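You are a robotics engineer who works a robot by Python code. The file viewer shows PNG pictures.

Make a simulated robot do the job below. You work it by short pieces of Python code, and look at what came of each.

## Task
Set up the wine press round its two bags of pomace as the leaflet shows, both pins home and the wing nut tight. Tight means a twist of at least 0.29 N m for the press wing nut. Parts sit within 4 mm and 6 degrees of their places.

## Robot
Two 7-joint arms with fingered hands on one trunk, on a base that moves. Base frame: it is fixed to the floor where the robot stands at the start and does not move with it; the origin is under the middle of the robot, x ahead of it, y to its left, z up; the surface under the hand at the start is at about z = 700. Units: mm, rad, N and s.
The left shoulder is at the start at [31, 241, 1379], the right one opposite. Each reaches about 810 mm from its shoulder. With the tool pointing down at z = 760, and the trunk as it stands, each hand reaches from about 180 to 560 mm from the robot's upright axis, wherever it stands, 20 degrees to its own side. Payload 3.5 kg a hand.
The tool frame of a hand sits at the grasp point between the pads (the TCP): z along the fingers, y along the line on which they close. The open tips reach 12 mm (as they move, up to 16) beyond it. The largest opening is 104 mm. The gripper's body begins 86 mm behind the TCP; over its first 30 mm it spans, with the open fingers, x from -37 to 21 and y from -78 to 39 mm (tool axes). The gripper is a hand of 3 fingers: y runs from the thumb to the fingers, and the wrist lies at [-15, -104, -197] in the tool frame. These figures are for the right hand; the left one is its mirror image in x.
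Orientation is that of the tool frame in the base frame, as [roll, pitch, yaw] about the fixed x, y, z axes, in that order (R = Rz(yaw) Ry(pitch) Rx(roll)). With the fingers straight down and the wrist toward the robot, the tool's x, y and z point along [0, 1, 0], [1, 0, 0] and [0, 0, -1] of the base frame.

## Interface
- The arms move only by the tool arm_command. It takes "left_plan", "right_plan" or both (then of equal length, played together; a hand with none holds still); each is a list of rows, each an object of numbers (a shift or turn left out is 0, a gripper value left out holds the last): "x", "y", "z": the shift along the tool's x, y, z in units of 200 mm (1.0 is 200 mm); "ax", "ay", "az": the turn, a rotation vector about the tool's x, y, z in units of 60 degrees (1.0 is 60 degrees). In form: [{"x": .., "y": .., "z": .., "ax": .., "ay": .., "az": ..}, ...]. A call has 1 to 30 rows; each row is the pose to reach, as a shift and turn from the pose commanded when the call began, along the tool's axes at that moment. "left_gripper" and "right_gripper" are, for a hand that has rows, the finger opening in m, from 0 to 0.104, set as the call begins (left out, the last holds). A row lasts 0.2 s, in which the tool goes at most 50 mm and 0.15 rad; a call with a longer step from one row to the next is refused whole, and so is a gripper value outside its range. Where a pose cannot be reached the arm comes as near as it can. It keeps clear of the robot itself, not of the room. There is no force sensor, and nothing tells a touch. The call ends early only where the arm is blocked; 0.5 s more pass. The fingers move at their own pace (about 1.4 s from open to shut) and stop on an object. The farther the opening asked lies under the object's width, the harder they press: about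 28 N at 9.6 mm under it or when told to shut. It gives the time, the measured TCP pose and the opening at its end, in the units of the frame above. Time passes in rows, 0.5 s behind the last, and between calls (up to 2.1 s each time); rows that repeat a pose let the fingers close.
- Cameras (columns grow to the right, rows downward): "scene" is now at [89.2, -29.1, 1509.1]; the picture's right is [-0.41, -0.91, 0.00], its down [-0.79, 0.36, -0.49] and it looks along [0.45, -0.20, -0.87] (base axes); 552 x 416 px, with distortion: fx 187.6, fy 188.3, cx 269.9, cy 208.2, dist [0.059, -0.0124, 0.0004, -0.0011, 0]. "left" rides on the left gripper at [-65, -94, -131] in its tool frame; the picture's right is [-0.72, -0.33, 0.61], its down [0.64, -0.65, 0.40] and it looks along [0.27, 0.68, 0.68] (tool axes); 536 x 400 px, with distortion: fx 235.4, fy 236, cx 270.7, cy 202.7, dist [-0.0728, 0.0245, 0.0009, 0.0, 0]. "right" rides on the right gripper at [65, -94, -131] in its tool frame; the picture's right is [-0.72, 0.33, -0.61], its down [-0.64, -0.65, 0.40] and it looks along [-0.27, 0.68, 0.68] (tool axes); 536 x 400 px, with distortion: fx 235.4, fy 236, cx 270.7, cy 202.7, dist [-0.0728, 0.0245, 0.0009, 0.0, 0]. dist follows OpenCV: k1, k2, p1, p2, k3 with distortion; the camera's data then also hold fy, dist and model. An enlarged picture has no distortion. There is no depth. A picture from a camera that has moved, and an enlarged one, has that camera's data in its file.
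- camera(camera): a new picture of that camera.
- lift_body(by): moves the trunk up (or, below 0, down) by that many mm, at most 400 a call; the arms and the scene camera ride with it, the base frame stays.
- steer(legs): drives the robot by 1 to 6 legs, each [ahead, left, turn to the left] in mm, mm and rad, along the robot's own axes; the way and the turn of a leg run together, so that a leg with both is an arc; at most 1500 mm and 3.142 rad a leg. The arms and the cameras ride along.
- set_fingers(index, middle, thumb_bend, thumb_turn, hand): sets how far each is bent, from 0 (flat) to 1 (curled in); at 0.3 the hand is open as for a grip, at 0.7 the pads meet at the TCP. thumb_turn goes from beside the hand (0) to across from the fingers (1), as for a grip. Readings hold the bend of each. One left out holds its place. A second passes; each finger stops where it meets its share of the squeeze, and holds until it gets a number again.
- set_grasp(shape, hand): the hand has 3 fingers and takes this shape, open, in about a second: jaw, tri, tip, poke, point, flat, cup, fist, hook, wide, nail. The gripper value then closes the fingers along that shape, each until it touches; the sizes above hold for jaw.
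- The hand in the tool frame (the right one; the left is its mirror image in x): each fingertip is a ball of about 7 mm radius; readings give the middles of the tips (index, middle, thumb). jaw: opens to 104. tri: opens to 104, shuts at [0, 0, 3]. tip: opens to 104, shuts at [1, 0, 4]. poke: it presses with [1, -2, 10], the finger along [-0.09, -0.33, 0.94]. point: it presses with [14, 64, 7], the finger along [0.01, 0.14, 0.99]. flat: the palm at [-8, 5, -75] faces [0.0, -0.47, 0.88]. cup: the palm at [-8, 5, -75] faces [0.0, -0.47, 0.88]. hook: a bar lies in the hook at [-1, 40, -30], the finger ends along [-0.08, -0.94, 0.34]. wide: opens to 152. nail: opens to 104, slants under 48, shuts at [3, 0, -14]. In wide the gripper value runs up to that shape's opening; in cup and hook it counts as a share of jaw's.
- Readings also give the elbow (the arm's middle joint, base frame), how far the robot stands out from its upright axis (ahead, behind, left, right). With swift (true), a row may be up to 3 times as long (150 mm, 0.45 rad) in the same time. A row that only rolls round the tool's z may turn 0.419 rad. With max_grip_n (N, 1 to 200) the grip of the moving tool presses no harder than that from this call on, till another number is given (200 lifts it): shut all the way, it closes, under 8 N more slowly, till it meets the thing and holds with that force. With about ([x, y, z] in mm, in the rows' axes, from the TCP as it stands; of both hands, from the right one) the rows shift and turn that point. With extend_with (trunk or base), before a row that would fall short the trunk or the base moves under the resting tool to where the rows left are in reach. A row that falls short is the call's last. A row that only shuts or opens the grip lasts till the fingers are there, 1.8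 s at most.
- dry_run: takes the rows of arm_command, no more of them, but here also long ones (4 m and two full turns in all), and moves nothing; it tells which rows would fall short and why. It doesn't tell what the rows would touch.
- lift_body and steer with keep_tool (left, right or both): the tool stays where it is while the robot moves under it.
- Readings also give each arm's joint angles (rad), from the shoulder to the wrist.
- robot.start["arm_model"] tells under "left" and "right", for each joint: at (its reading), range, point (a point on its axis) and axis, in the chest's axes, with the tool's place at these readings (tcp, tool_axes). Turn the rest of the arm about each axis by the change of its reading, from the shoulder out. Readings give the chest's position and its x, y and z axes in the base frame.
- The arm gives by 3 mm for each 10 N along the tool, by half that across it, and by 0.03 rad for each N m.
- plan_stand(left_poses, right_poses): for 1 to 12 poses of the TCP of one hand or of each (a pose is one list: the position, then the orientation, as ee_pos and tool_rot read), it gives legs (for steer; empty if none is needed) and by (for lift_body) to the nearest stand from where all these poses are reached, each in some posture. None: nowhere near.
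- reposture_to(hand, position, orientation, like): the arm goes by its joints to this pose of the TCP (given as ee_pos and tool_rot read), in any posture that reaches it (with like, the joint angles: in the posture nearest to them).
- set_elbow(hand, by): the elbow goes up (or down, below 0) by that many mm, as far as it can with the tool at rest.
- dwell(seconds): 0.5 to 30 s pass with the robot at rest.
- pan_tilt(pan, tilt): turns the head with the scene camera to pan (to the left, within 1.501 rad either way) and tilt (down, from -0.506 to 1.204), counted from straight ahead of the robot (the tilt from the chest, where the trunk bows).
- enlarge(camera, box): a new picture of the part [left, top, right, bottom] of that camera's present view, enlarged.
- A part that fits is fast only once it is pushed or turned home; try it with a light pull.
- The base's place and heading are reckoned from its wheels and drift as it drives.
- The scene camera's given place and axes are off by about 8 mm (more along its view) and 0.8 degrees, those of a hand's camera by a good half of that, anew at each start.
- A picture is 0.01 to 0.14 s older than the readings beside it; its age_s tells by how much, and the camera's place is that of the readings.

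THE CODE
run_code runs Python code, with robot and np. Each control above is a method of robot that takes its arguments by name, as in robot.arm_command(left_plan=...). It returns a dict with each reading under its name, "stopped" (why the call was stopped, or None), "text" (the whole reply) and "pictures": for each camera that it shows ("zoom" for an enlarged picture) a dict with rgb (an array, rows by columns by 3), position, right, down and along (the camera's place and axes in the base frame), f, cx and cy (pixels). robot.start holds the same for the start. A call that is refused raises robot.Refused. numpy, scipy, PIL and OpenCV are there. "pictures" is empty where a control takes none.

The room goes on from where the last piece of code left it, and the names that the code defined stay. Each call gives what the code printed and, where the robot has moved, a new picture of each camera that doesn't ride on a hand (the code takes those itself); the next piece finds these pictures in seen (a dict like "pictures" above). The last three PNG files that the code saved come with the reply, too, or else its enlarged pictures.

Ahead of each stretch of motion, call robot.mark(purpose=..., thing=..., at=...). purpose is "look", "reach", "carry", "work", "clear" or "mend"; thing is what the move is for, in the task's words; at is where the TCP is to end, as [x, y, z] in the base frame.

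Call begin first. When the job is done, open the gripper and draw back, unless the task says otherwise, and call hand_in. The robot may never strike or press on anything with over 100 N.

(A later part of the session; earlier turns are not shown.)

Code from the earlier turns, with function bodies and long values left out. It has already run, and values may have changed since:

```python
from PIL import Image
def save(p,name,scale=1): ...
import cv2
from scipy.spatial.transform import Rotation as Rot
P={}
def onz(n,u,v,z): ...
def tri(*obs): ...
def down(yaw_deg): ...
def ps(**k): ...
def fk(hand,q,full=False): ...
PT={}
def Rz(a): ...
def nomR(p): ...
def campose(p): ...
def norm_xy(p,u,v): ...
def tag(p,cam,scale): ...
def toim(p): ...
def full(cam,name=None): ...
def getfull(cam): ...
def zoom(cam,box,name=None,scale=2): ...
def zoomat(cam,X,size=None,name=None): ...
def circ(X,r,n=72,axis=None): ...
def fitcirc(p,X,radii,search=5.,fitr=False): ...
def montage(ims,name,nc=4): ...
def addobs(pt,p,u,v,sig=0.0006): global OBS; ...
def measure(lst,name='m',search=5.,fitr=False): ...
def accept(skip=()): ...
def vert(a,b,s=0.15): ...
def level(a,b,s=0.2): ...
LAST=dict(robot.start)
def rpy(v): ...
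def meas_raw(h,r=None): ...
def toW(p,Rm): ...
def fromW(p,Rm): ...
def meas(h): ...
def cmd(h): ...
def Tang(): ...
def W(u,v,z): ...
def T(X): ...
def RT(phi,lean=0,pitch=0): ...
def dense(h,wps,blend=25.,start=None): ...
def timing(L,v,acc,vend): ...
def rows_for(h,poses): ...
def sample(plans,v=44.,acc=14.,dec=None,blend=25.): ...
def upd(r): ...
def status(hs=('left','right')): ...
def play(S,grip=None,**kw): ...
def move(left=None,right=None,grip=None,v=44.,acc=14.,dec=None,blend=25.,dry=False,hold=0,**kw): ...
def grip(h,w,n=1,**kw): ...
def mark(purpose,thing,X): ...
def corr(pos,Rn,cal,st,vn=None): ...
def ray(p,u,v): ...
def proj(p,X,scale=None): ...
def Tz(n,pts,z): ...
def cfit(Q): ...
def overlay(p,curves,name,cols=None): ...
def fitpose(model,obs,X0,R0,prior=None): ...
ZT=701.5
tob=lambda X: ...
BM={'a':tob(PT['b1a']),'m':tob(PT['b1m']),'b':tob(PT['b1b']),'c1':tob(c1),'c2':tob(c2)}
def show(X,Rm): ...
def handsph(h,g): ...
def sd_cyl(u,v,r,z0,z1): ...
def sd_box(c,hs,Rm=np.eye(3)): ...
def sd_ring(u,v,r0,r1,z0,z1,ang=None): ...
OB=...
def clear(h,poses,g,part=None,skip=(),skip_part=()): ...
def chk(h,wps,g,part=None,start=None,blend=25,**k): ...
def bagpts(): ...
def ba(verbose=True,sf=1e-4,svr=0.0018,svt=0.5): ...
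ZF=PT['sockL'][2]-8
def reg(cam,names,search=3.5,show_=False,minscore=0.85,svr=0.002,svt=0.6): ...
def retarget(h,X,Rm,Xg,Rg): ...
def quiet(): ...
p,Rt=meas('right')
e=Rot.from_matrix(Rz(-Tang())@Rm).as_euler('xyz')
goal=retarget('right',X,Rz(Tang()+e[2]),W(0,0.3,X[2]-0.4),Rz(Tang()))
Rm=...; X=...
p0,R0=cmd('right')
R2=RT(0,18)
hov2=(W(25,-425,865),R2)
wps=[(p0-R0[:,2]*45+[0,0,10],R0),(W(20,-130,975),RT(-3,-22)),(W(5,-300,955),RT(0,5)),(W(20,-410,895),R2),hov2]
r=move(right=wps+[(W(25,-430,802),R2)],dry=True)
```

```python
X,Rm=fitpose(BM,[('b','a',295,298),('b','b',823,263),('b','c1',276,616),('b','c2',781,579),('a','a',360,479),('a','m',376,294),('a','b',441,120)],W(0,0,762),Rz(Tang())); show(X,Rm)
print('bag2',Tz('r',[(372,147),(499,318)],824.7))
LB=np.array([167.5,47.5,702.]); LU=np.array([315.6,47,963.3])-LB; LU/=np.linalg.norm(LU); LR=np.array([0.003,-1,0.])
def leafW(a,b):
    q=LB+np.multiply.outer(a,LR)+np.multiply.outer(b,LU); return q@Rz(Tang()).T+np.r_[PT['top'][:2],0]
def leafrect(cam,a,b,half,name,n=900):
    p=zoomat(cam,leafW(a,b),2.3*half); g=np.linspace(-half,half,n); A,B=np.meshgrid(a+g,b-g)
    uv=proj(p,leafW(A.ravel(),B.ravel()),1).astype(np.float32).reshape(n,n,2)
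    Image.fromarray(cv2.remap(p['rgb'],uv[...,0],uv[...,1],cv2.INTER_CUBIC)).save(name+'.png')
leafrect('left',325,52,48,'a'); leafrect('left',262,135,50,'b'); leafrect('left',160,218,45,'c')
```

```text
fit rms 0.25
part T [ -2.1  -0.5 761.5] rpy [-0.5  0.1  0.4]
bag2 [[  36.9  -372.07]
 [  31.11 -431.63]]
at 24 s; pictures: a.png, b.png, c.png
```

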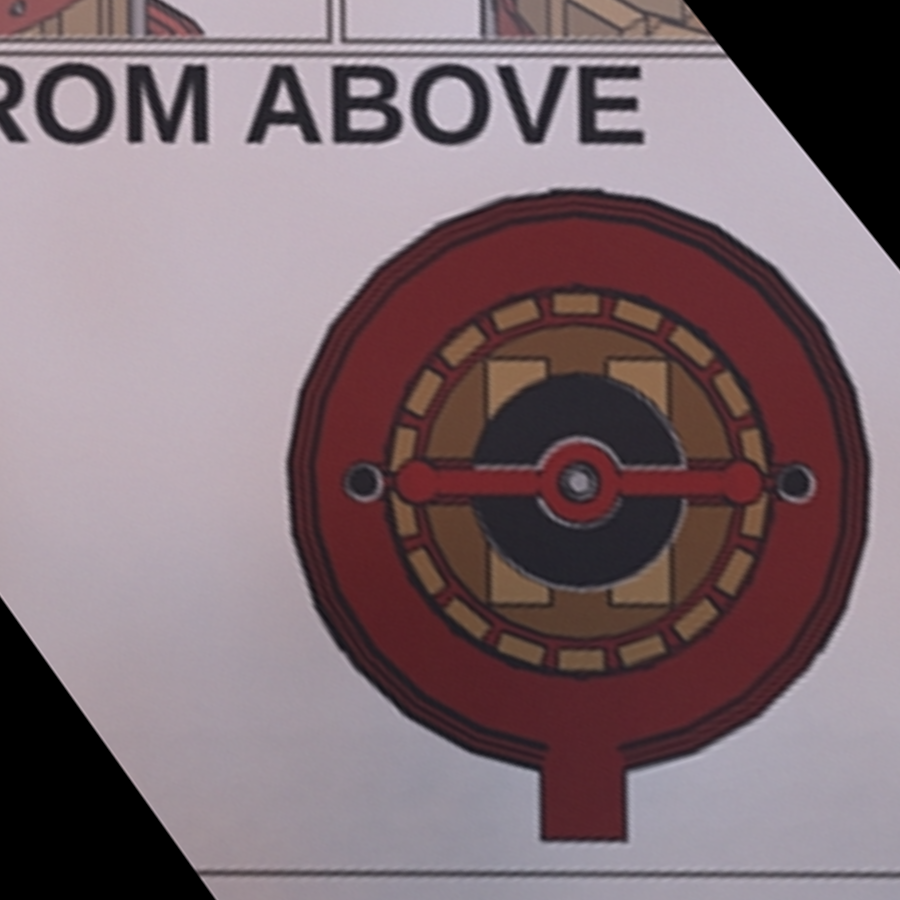

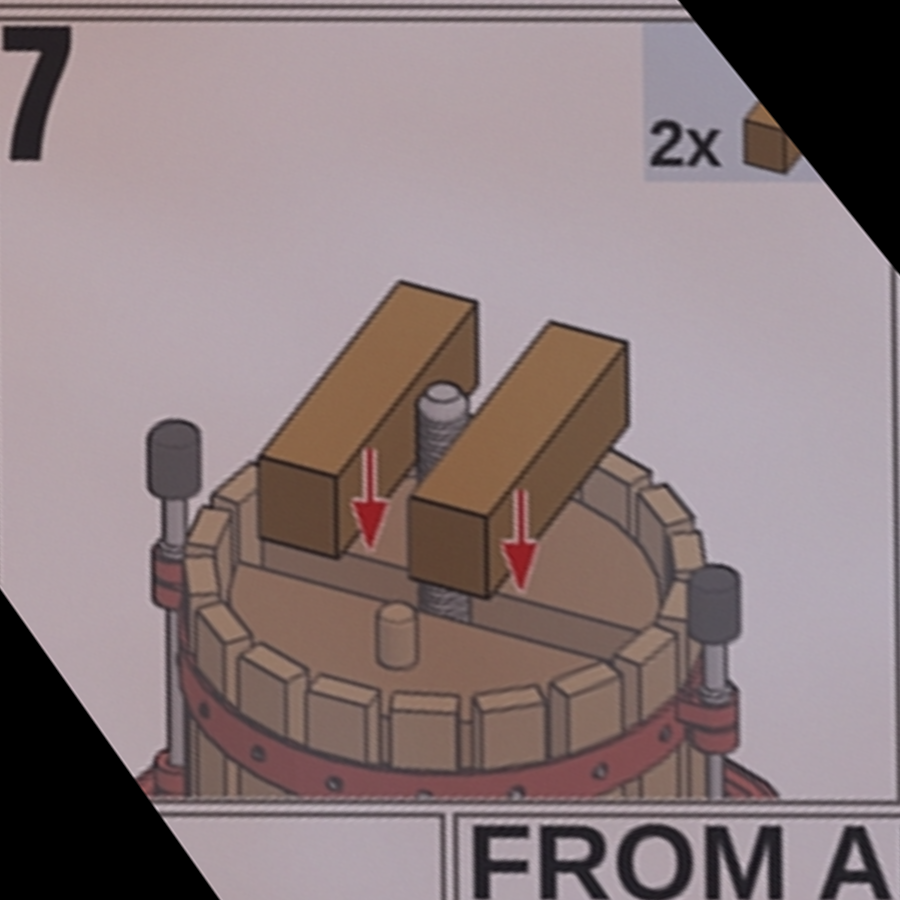

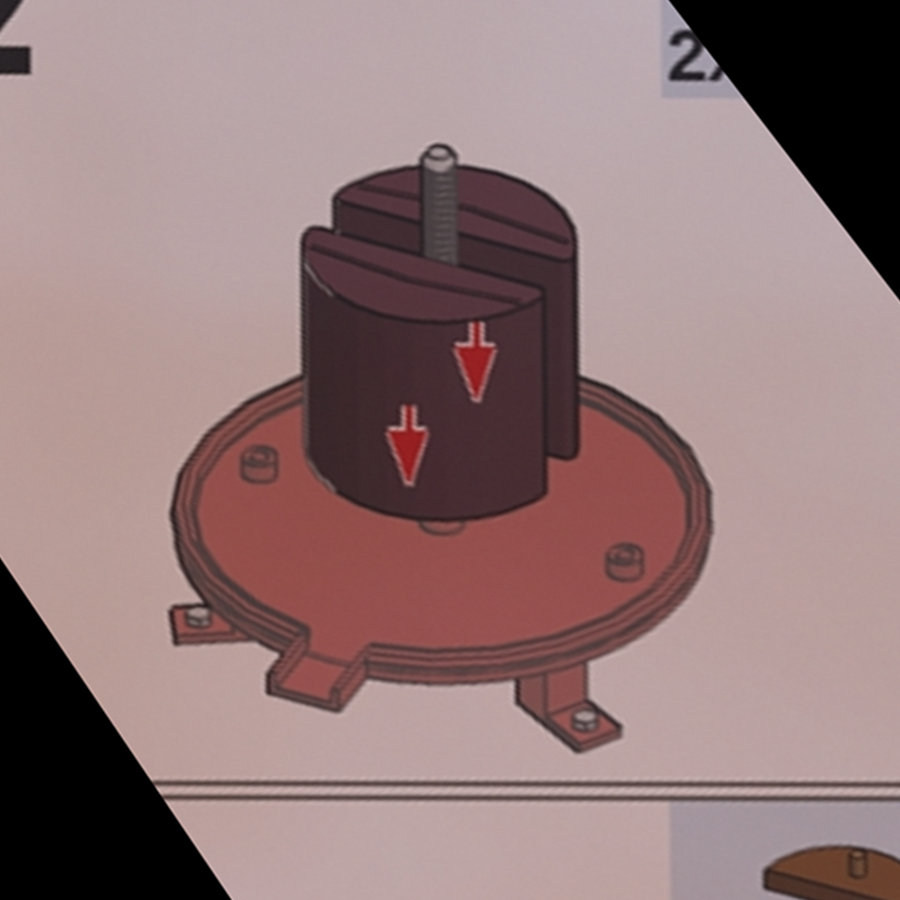

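```python
g2=(W(25,-429,800),R2)
move(right=[g2],dec=6); grip('right',0); print(LAST['right_fingertips'])
zoom('right',[100,150,400,400],'a'); Gb=meas('right'); P['b2cl']=P['a']
mark('carry','second bag of pomace',W(-75,2,860))
move(right=[(g2[0]+[0,0,40],R2)],acc=8)
zoom('right',[100,150,400,400],'b'); print(LAST['right_fingertips'])
```

```text
EXTRA {"right joints allow a turn about the tool's z of": [1.396, 0.0]}
t 25.9 rows 6
right T [  24.5 -428.   799.8] err [-0.5  1.  -0.2] [ 0.24 -0.14  0.11] grip 76.6 q [-0.07  0.9  -0.33  0.87  0.45 -0.22  0.46] elbow T [-274. -324. 1185.]
EXTRA {"right joints allow a turn about the tool's z of": [1.396, 0.0]}
t 27.6 rows 1
right T [  24.5 -428.1  800.1] err [-0.5  0.9  0.1] [ 0.12 -0.09  0.03] grip 47.5 q [-0.07  0.9  -0.33  0.87  0.45 -0.22  0.46] elbow T [-274. -324. 1185.]
[[5.9, 33.1, 4.3], [-11.4, 33.1, 4.9], [-0.5, -33.2, 2.7]]
EXTRA {"right joints allow a turn about the tool's z of": [1.92, -0.175]}
t 28.9 rows 5
right T [  25.  -431.8  839.6] err [-0.  -2.8 -0.4] [ 0.24 -0.09  0.15] grip 46.1 q [-0.24  1.   -0.19  1.11  0.43 -0.34  0.54] elbow T [-295. -352. 1208.]
[[5.9, 33.1, 4.3], [-11.4, 33.1, 4.9], [-0.5, -33.2, 2.7]]
at 29 s; pictures: scene, a.png, b.png
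```

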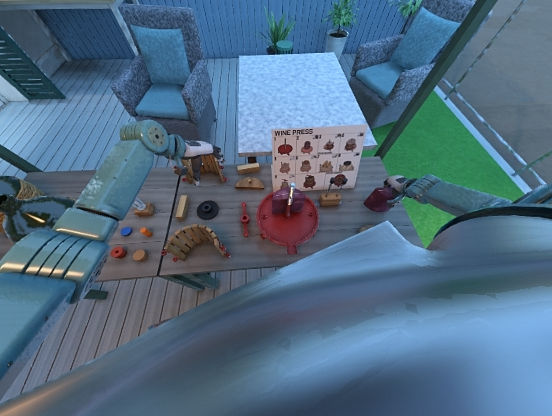

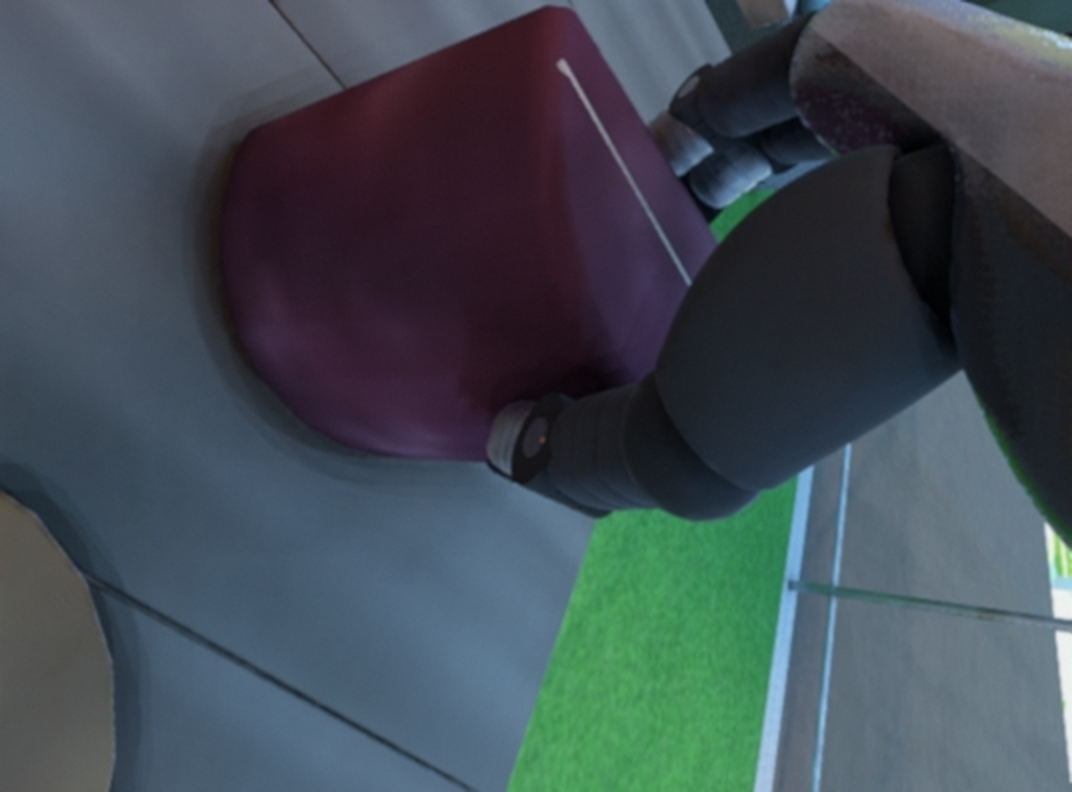

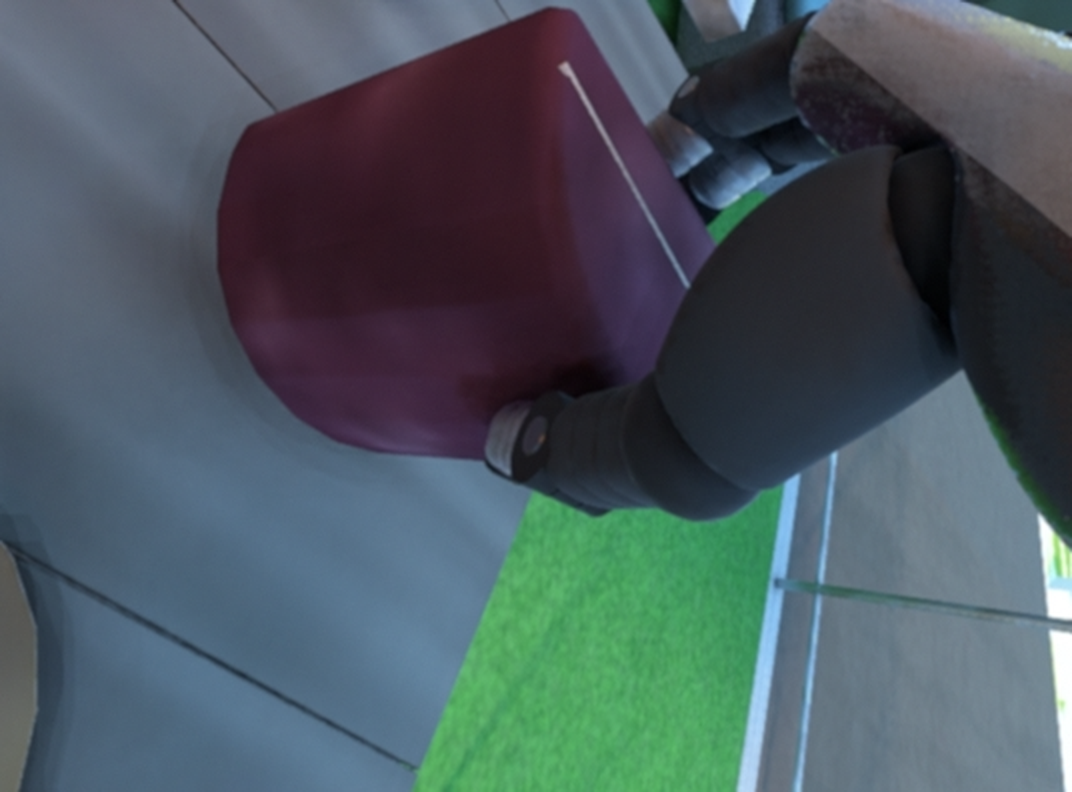

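```python
del OB['bag2']; OB['bagR']=sd_box([42,0,823],[29.5,66,62]); OB['board2']=sd_box([-95,-365,720],[35,76,19])
X2=W(68.3,-431.6,ZT); R2b=Rz(Tang()+np.pi); inh=(bagpts()@R2b.T+X2-Gb[0])@Gb[1]
set2=(W(-75,3.5,860.2),R2)
wps=[(W(10,-400,885),R2),(W(-75,-230,905),R2),(W(-80,-20,905),R2),(W(-75,3.5,885),R2),set2]
chk('right',wps,52,inh); clear('right',[(W(-75,3.5+a,860+a/4),R2) for a in (0,10,20,30)],66); clear('right',[(W(-75+a,34,868),R2) for a in (0,10,20,33)],52)
r=move(right=wps,dry=True)
if 'every row is in reach' in r['text']:
    move(right=wps,v=36,acc=8,dec=3)
    reg('left',['sockL','sockR','nut']);reg('scene',['sockL','top','nut']); zoom('left',[370,30,536,180],'a'); zoomat('scene',W(-30,0,840),280,'b'); zoom('right',[100,150,400,400],'r')
```

```text
clear (mm, step of 130, sphere): {('hand', 'spindle'): (11.6, 125, 12), ('part', 'rim'): (27.5, 123, 5)}
clear (mm, step of 4, sphere): {('hand', 'spindle'): (6.1, 0, 12), ('hand', 'bagR'): (27.7, 0, 8)}
clear (mm, step of 4, sphere): {('hand', 'spindle'): (7.3, 3, 10), ('hand', 'bagR'): (5.9, 3, 8)}
15 rows: every row is in reach
right fingertips at the last pose, as now bent (base frame): [[374.0, -237.0, 855.0], [368.0, -253.0, 860.0], [310.0, -220.0, 858.0]]
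EXTRA {"right joints allow a turn about the tool's z of": [0.698, -4.363]}
t 33.6 rows 22
right T [-75.1   3.5 861.2] err [-0.1 -0.   1. ] [ 0.12 -0.09  0.15] grip 45.7 q [-0.09  0.23 -0.52  1.79 -0.56 -1.39  0.86] elbow T [-356. -166. 1080.]
reg left [('sockL', [-1.3, 0.1]), ('sockR', [-1.4, 0.7]), ('nut', [-1.4, -0.2])] res 0.3
reg scene [('sockL', [0.1, 0.0]), ('top', [0.1, -0.1]), ('nut', [-0.2, 0.0])] res 0.5
at 34 s; pictures: scene, a.png, b.png, r.png
```

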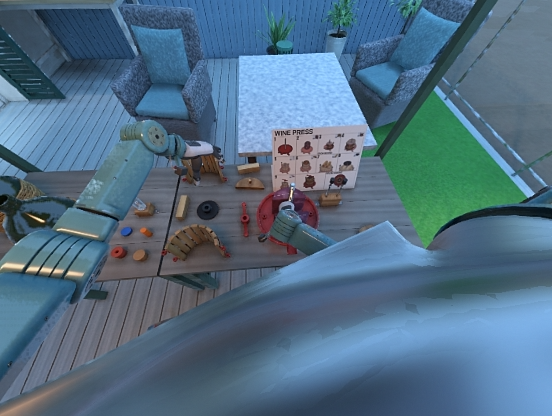

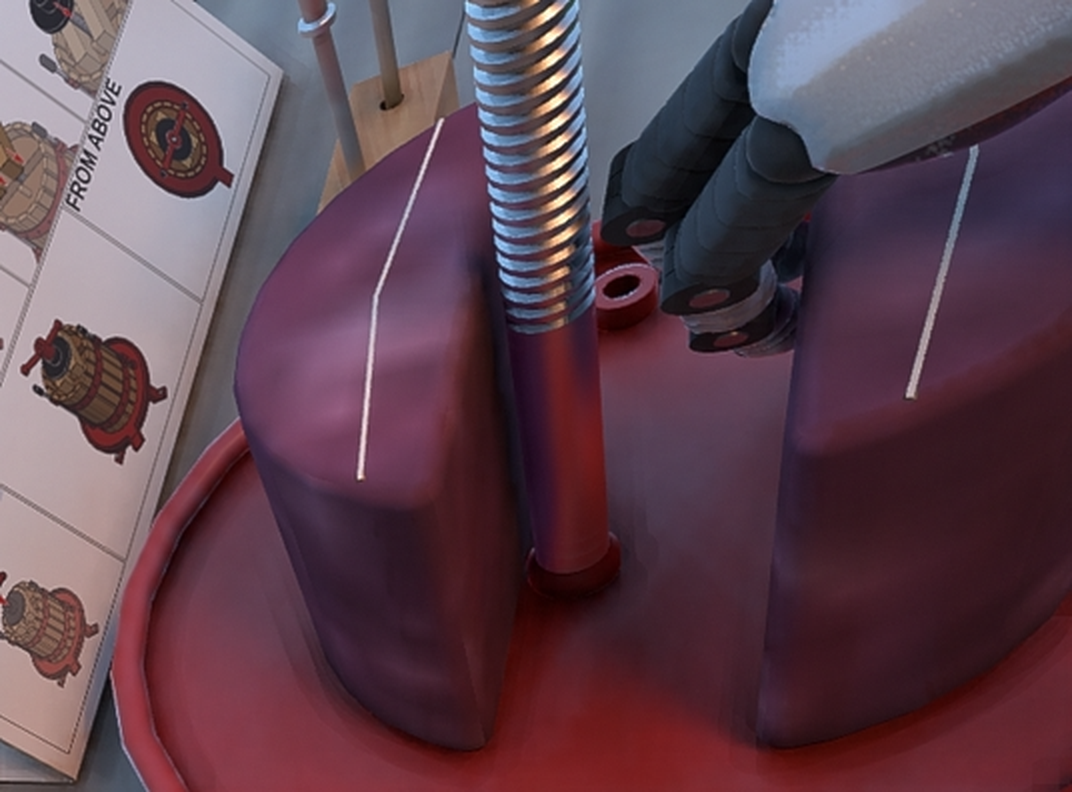

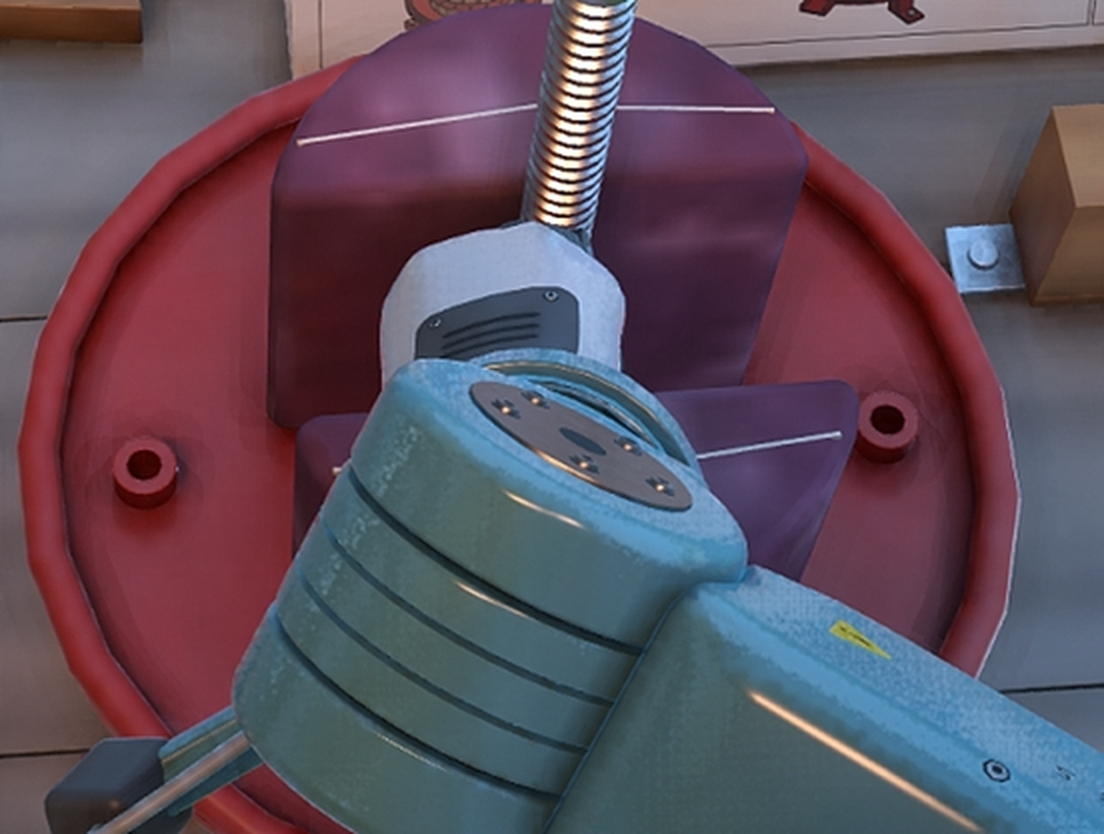

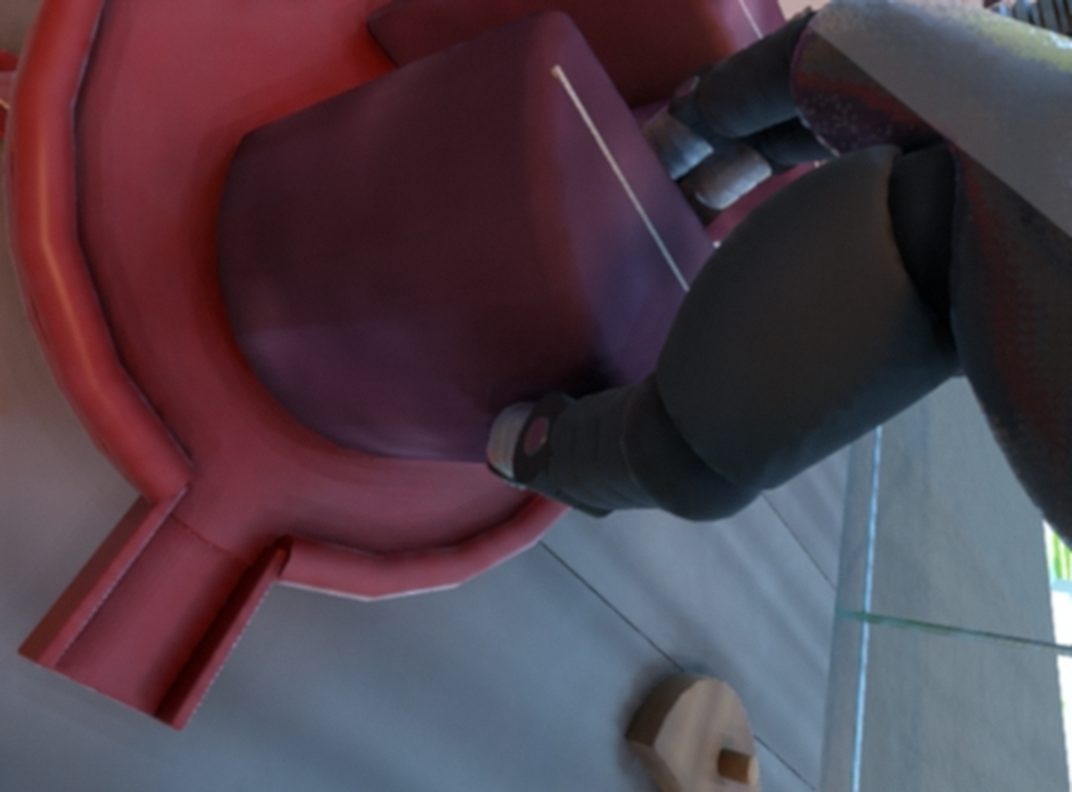

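```python
print('seam',Tz('a',[(911,397)],884.7),Tz('b',[(840,435),(334,470)],884.7),Tz('r',[(557,68)],884.7))
# knuckle outer edges on the plane of each finger
p,Rt=meas('right')
def onplane(n,u,v,X0,nrm):
    o,d=ray(n,u,v); return o+d*((X0-o)@nrm)/(d@nrm)
for nm,q,x in [('mid PIP ctr',(647,229),-6),('mid PIP outer',(603,225),-13),('idx PIP ctr',(710,297),17),('idx PIP outer',(663,295),10),('idx DIP ctr',(729,340),14),('idx DIP outer',(688,343),8),('idx knuckle',(745,130),12)]:
    Y=onplane('a',*q,p+Rt[:,0]*x,Rt[:,0]); print(nm,((Y-p)@Rt).round(),T(Y).round())
quiet()
```

```text
seam [[-63.63  59.96]] [[-62.65 -59.61]
 [-63.75  59.87]] [[-63.81  61.11]]
mid PIP ctr [ -6.  56. -29.] [-20.   7. 891.]
mid PIP outer [-13.  64. -23.] [-11.  -2. 888.]
idx PIP ctr [ 17.  43. -37.] [-32.  31. 891.]
idx PIP outer [ 10.  51. -29.] [-24.  22. 886.]
idx DIP ctr [ 14.  40. -10.] [-35.  20. 866.]
idx DIP outer [ 8. 48.  0.] [-27.  11. 858.]
idx knuckle [ 12.  38. -86.] [-37.  41. 939.]
at 34 s; pictures: q.png
```

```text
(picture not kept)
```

```python
mark('reach','second bag of pomace',W(-72.3,35,869))
play({'right':[(W(-76.5,3.5,860.2),R2),(W(-77.5,4,860.5),R2)]},{'right':62})
move(right=[(W(-76.5,25,867),R2),(W(-72.3,35,869),R2)],v=20,acc=8,dec=4,blend=6)
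grip('right',0); print(LAST['right_fingertips'])
reg('left',['sockL','sockR','nut']);reg('scene',['sockL','top','nut']); zoom('left',[370,30,536,180],'a'); zoomat('scene',W(-30,0,840),280,'b'); zoom('right',[100,150,400,400],'r')
```

```text
EXTRA {"right joints allow a turn about the tool's z of": [0.524, -4.363]}
t 34.4 rows 2
right T [-77.4   4.2 860.7] err [0.1 0.2 0.2] [ 0.12 -0.14  0.11] grip 59.0 q [-0.1   0.23 -0.53  1.8  -0.56 -1.39  0.86] elbow T [-358. -166. 1081.]
EXTRA {"right joints allow a turn about the tool's z of": [0.524, -4.189]}
t 35.7 rows 5
right T [-72.3  34.8 869. ] err [-0.  -0.2  0. ] [ 0.12 -0.14  0.11] grip 64.0 q [-0.01  0.2  -0.61  1.75 -0.56 -1.46  0.9 ] elbow T [-337. -149. 1080.]
EXTRA {"right joints allow a turn about the tool's z of": [0.524, -4.189]}
t 37.4 rows 1
right T [-72.4  35.1 868.7] err [-0.1  0.1 -0.3] [0.12 0.03 0.05] grip 40.1 q [-0.01  0.2  -0.61  1.75 -0.55 -1.46  0.9 ] elbow T [-337. -149. 1080.]
[[5.1, 28.2, 3.8], [-11.1, 29.1, 3.1], [1.0, -29.4, 2.8]]
  weak left sockR 0.44
reg left [('sockL', [0.3, 0.3]), ('nut', [0.3, 0.3])] res 0.1
  weak scene sockL 0.67
reg scene [('top', [0.1, 0.0]), ('nut', [-0.0, 0.1])] res 0.2
at 37 s; pictures: scene, a.png, b.png, r.png
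```

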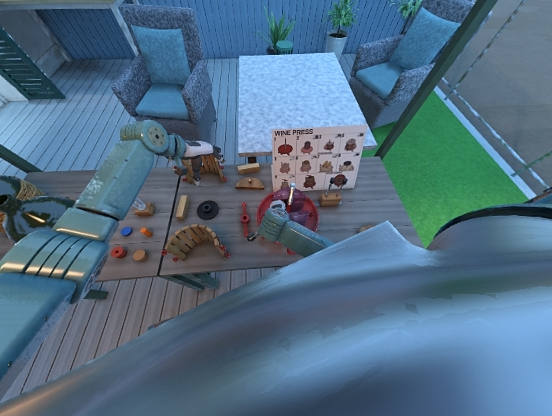

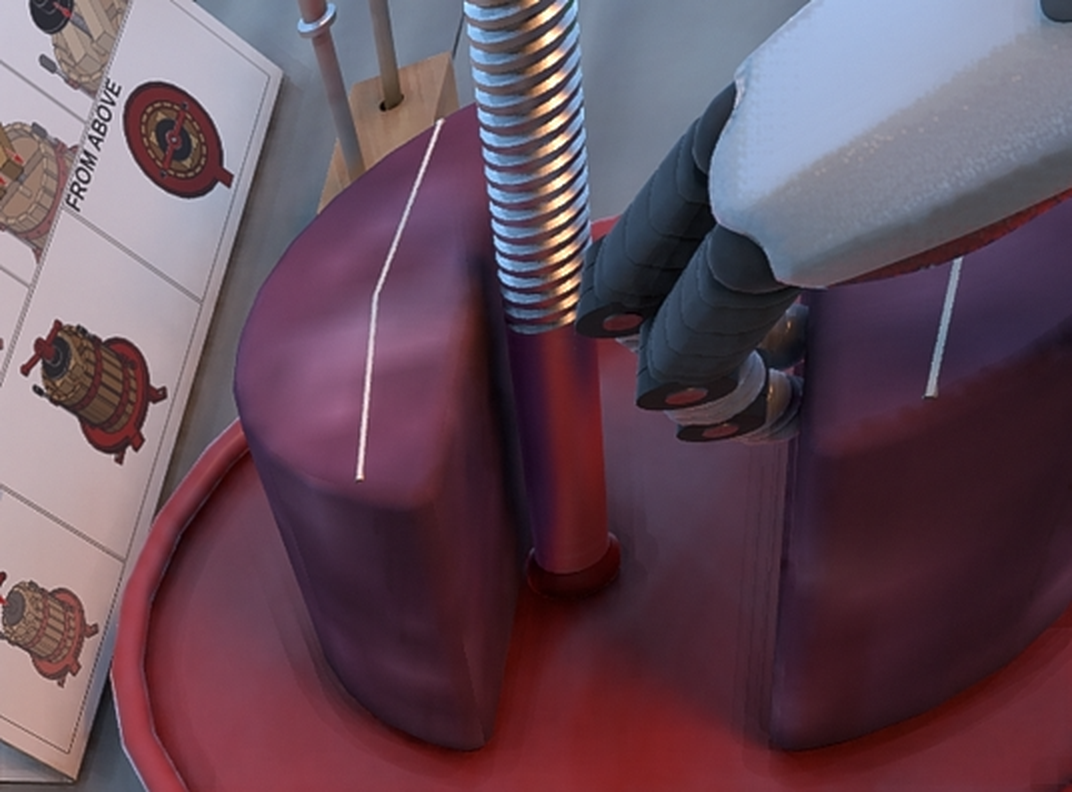

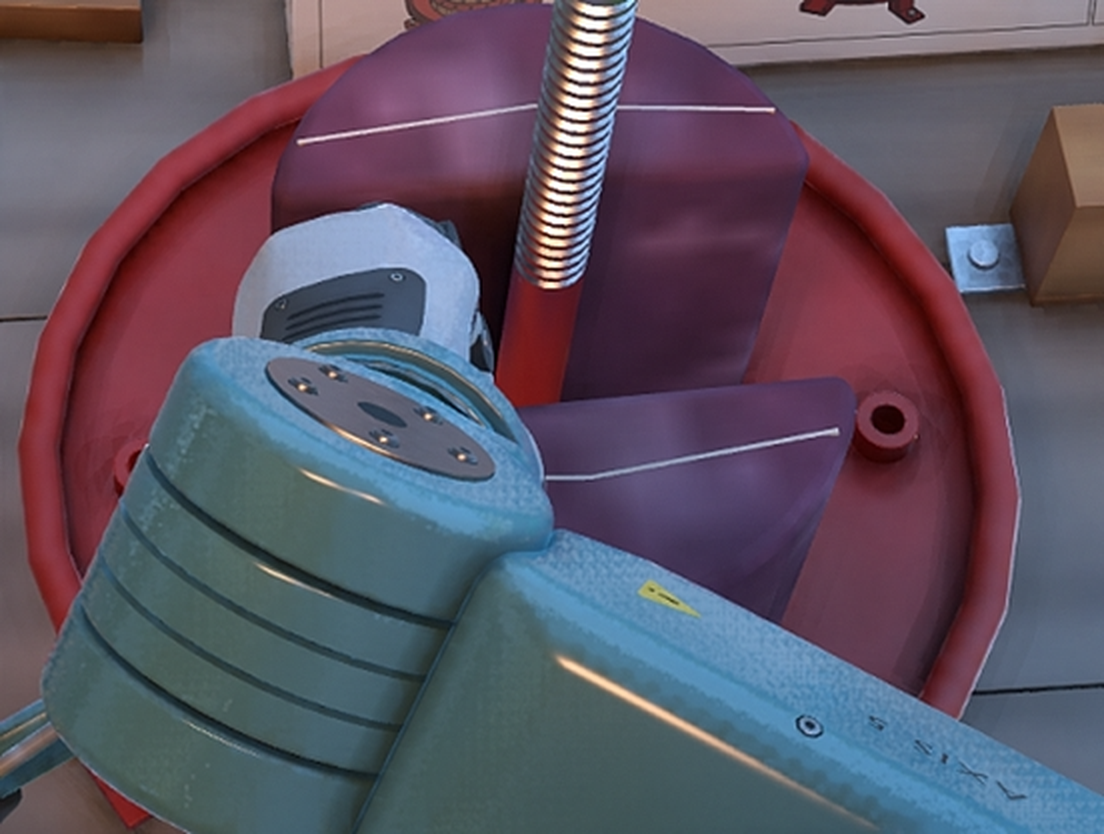

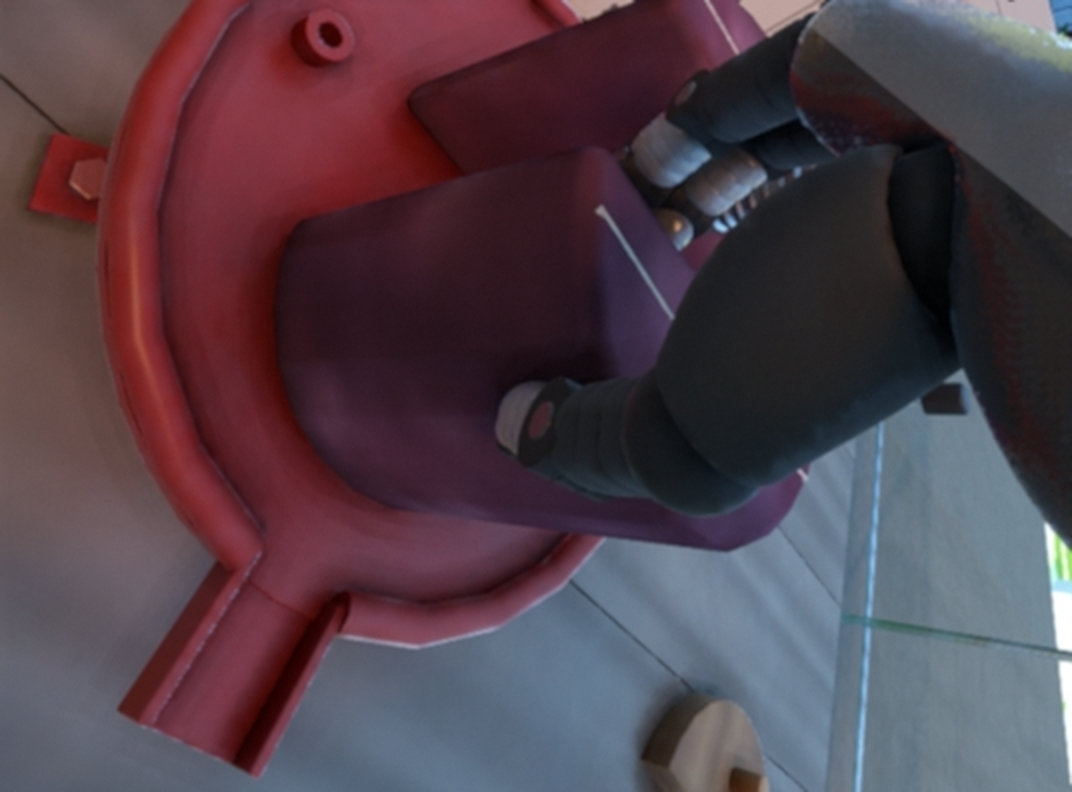

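```python
ob=reg('right',['sockL'])
sa=Tz('a',[(931,396)],884.7)[0]; sb,sm=Tz('b',[(837,431),(596,477)],884.7); print(sa,sb,sm,Tz('r',[(601,208)],884.7))
p,Rt=meas('right'); Y,e=tri(('a',686,396),('r',686,93)); print('idx PIP cap',((Y-p)@Rt).round(),T(Y).round(),e)
for x in (-2,-6):
    Y=onplane('a',623,321,p+Rt[:,0]*x,Rt[:,0]); print('mid PIP cap',((Y-p)@Rt).round(),T(Y).round())
for z in (895,900,905): print(z,Tz('a',[(577,325),(623,321),(638,400)],z))
quiet()
```

```text
reg right [('sockL', [1.0, 0.2])] res 0.1
[-66.41  60.31] [-61.65 -58.93] [-69.85  -0.79] [[-66.19  60.08]]
idx PIP cap [ 17.  41. -35.] [-32.  62. 897.] [0.0, 0.0]
mid PIP cap [ -2.  53. -34.] [-20.  44. 902.]
mid PIP cap [ -6.  53. -27.] [-19.  38. 896.]
895 [[-10.87  35.24]
 [-18.9   36.69]
 [-23.89  59.43]]
900 [[-11.7   40.28]
 [-19.57  41.71]
 [-24.46  63.99]]
905 [[-12.54  45.33]
 [-20.24  46.73]
 [-25.04  68.56]]
at 37 s; pictures: q.png
```

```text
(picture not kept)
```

```python
mark('carry','second bag of pomace',W(-38.5,35,869))
Xc=W(-64,0.6,ZF); goal=retarget('right',Xc,Rz(Tang()+np.radians(1.5)),W(-30,0,ZF+0.3),Rz(Tang())); print(T(goal[0]))
move(right=[goal],v=12,acc=4,dec=2)
reg('left',['sockL','nut','plate']);reg('scene',['top','nut','plate']);reg('right',['sockL']); zoom('left',[370,30,536,180],'a'); zoomat('scene',W(-30,0,840),280,'b'); zoom('right',[100,150,400,400],'r')
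```

```text
[-37.4   34.61 869.3 ]
EXTRA {"right joints allow a turn about the tool's z of": [0.873, -2.967]}
t 39.4 rows 7
right T [-40.6  33.3 869.5] err [-3.2 -1.3  0.2] [-0.1   0.31 -0.14] grip 37.7 q [ 0.11  0.22 -0.63  1.66 -0.47 -1.48  0.93] elbow T [-301. -142. 1082.]
reg left [('sockL', [-0.6, -0.8]), ('nut', [-0.6, -1.1]), ('plate', [-0.4, -1.4])] res 0.4
reg scene [('top', [0.0, 0.0]), ('nut', [-0.1, -0.1]), ('plate', [0.0, 0.0])] res 0.2
reg right [('sockL', [-0.2, -1.2])] res 0.2
at 39 s; pictures: scene, a.png, b.png, r.png
```

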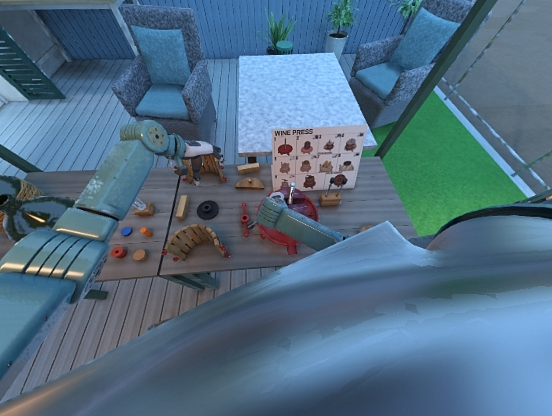

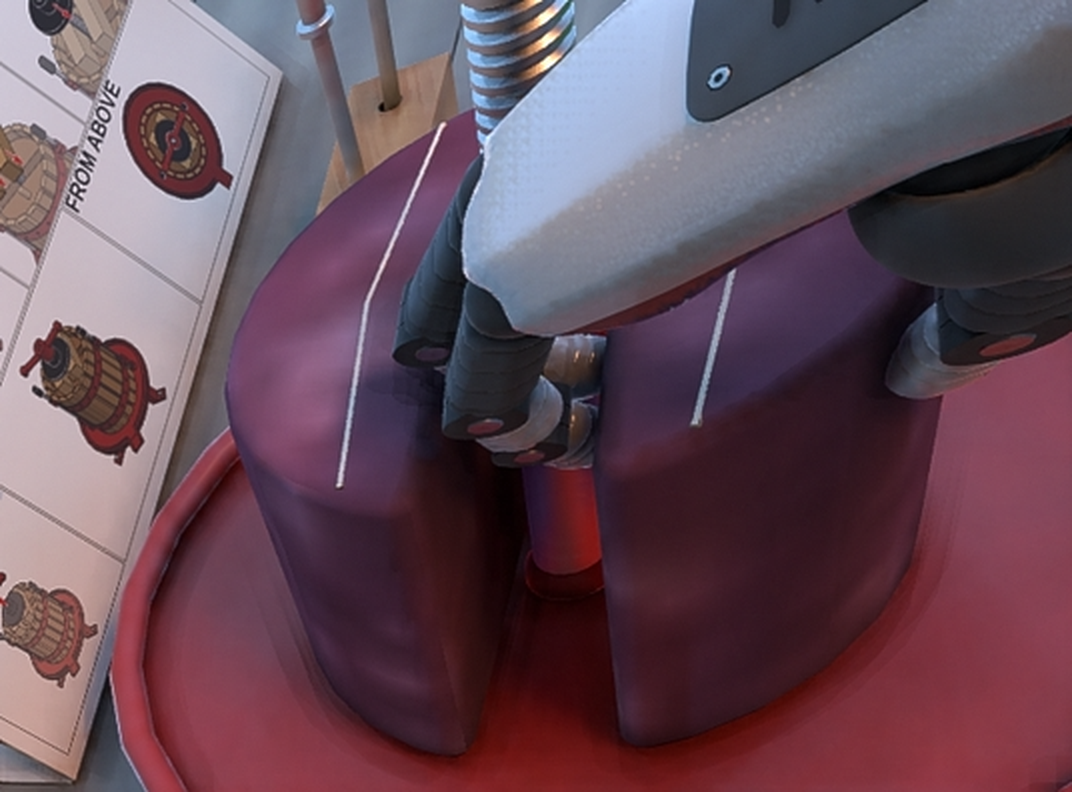

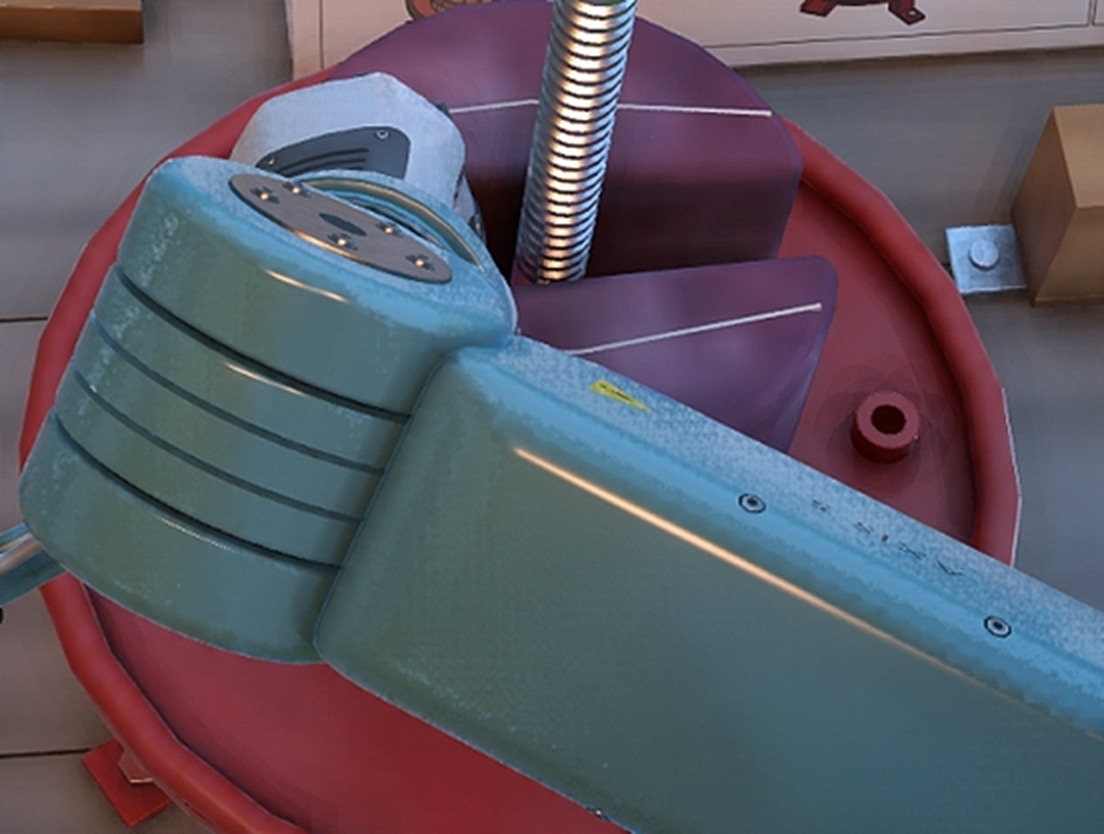

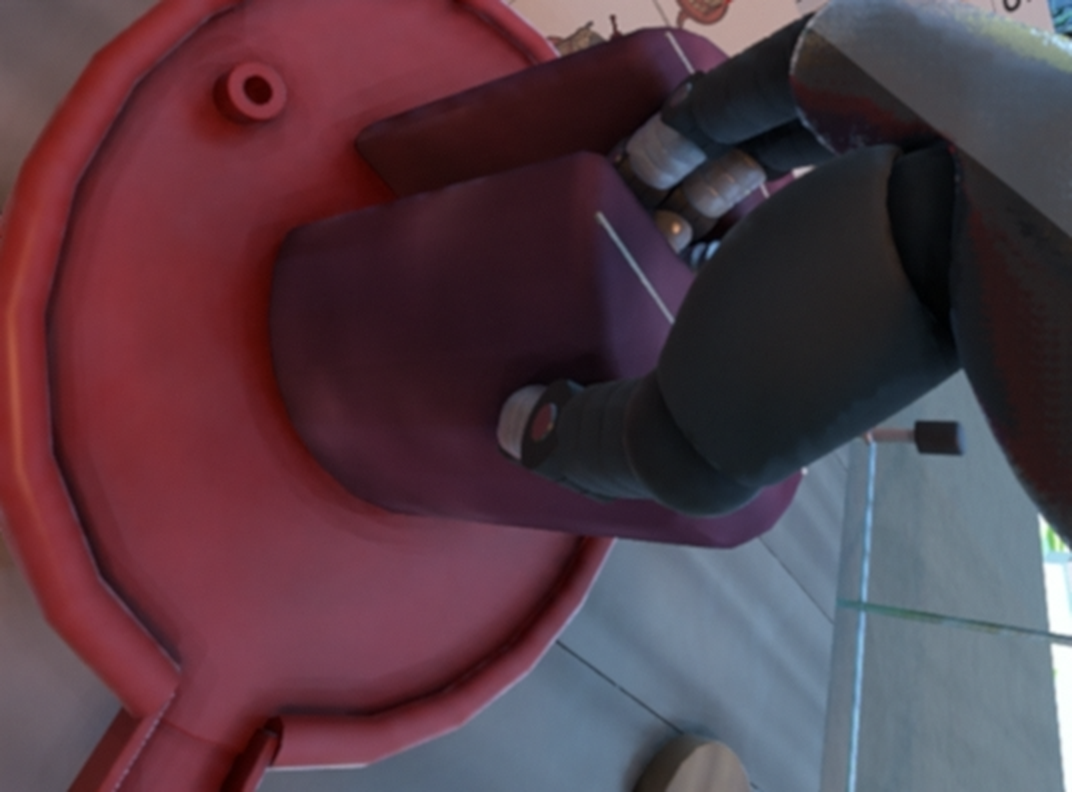

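```python
print('rear',Tz('a',[(340,487),(368,300),(443,124)],884.7),Tz('b',[(770,114)],884.7),Tz('r',[(668,33)],884.7))
print('front',Tz('a',[(696,424)],884.7),Tz('b',[(820,306)],884.7),Tz('r',[(599,214)],884.7), T(tri(('a',696,424),('r',599,214))[0]))
print('front bottom',Tz('a',[(632,745),(700,735),(800,688),(900,585)],763), 'rear bottom',Tz('a',[(455,755)],763))
quiet()
```

```text
rear [[ 32.    62.41]
 [ 36.44   1.52]
 [ 28.85 -56.83]] [[ 28.5  -57.28]] [[32.32 62.42]]
front [[-33.33  58.57]] [[-27.57 -60.61]] [[-32.85  58.75]] [-33.38  59.15 885.25]
front bottom [[-21.79  65.55]
 [-35.94  62.39]
 [-54.63  47.93]
 [-71.18  16.63]] rear bottom [[19.88 69.02]]
at 39 s; pictures: q.png
```

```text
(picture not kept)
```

```python
p0,R0=cmd('right'); mark('clear','second bag of pomace',W(-42,42,915))
play({'right':[(W(-40,34.6,869.3),R0),(W(-42,34.6,869.5),R0),(W(-42.5,34.6,870),R0)]},{'right':51})
print(LAST['right_fingertips'])
move(right=[(W(-42.5,36,885),R0),(W(-40,42,908),R0)],v=16,acc=5,blend=6)
reg('left',['sockL','nut','plate']);reg('scene',['top','nut','plate','sockR']);reg('right',['sockL']); zoom('left',[370,30,536,180],'a'); zoomat('scene',W(-30,0,840),280,'b'); zoom('right',[100,150,400,400],'r')
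```

```text
EXTRA {"right joints allow a turn about the tool's z of": [0.698, -3.142]}
t 40.5 rows 3
right T [-43.1  33.7 869.1] err [-0.6 -0.9 -0.9] [-0.21  0.26 -0.24] grip 52.6 q [ 0.1   0.22 -0.63  1.67 -0.48 -1.49  0.93] elbow T [-305. -142. 1084.]
[[6.6, 33.3, 3.7], [-10.7, 35.3, 3.5], [-0.4, -34.8, 2.5]]
EXTRA {"right joints allow a turn about the tool's z of": [0.873, -4.014]}
t 42.1 rows 6
right T [-39.6  41.1 906.9] err [ 0.4 -0.9 -1.1] [-0.21  0.26 -0.24] grip 51.5 q [ 0.13  0.22 -0.63  1.78 -0.46 -1.6   0.87] elbow T [-296. -141. 1086.]
reg left [('sockL', [-0.3, 0.6]), ('nut', [-0.4, 0.7]), ('plate', [-0.3, 0.9])] res 0.3
  weak scene nut 0.81
reg scene [('top', [0.1, 0.1]), ('plate', [0.1, 0.1]), ('sockR', [0.0, -0.3])] res 0.4
reg right [('sockL', [-0.4, 1.3])] res 0.2
at 42 s; pictures: scene, a.png, b.png, r.png
```

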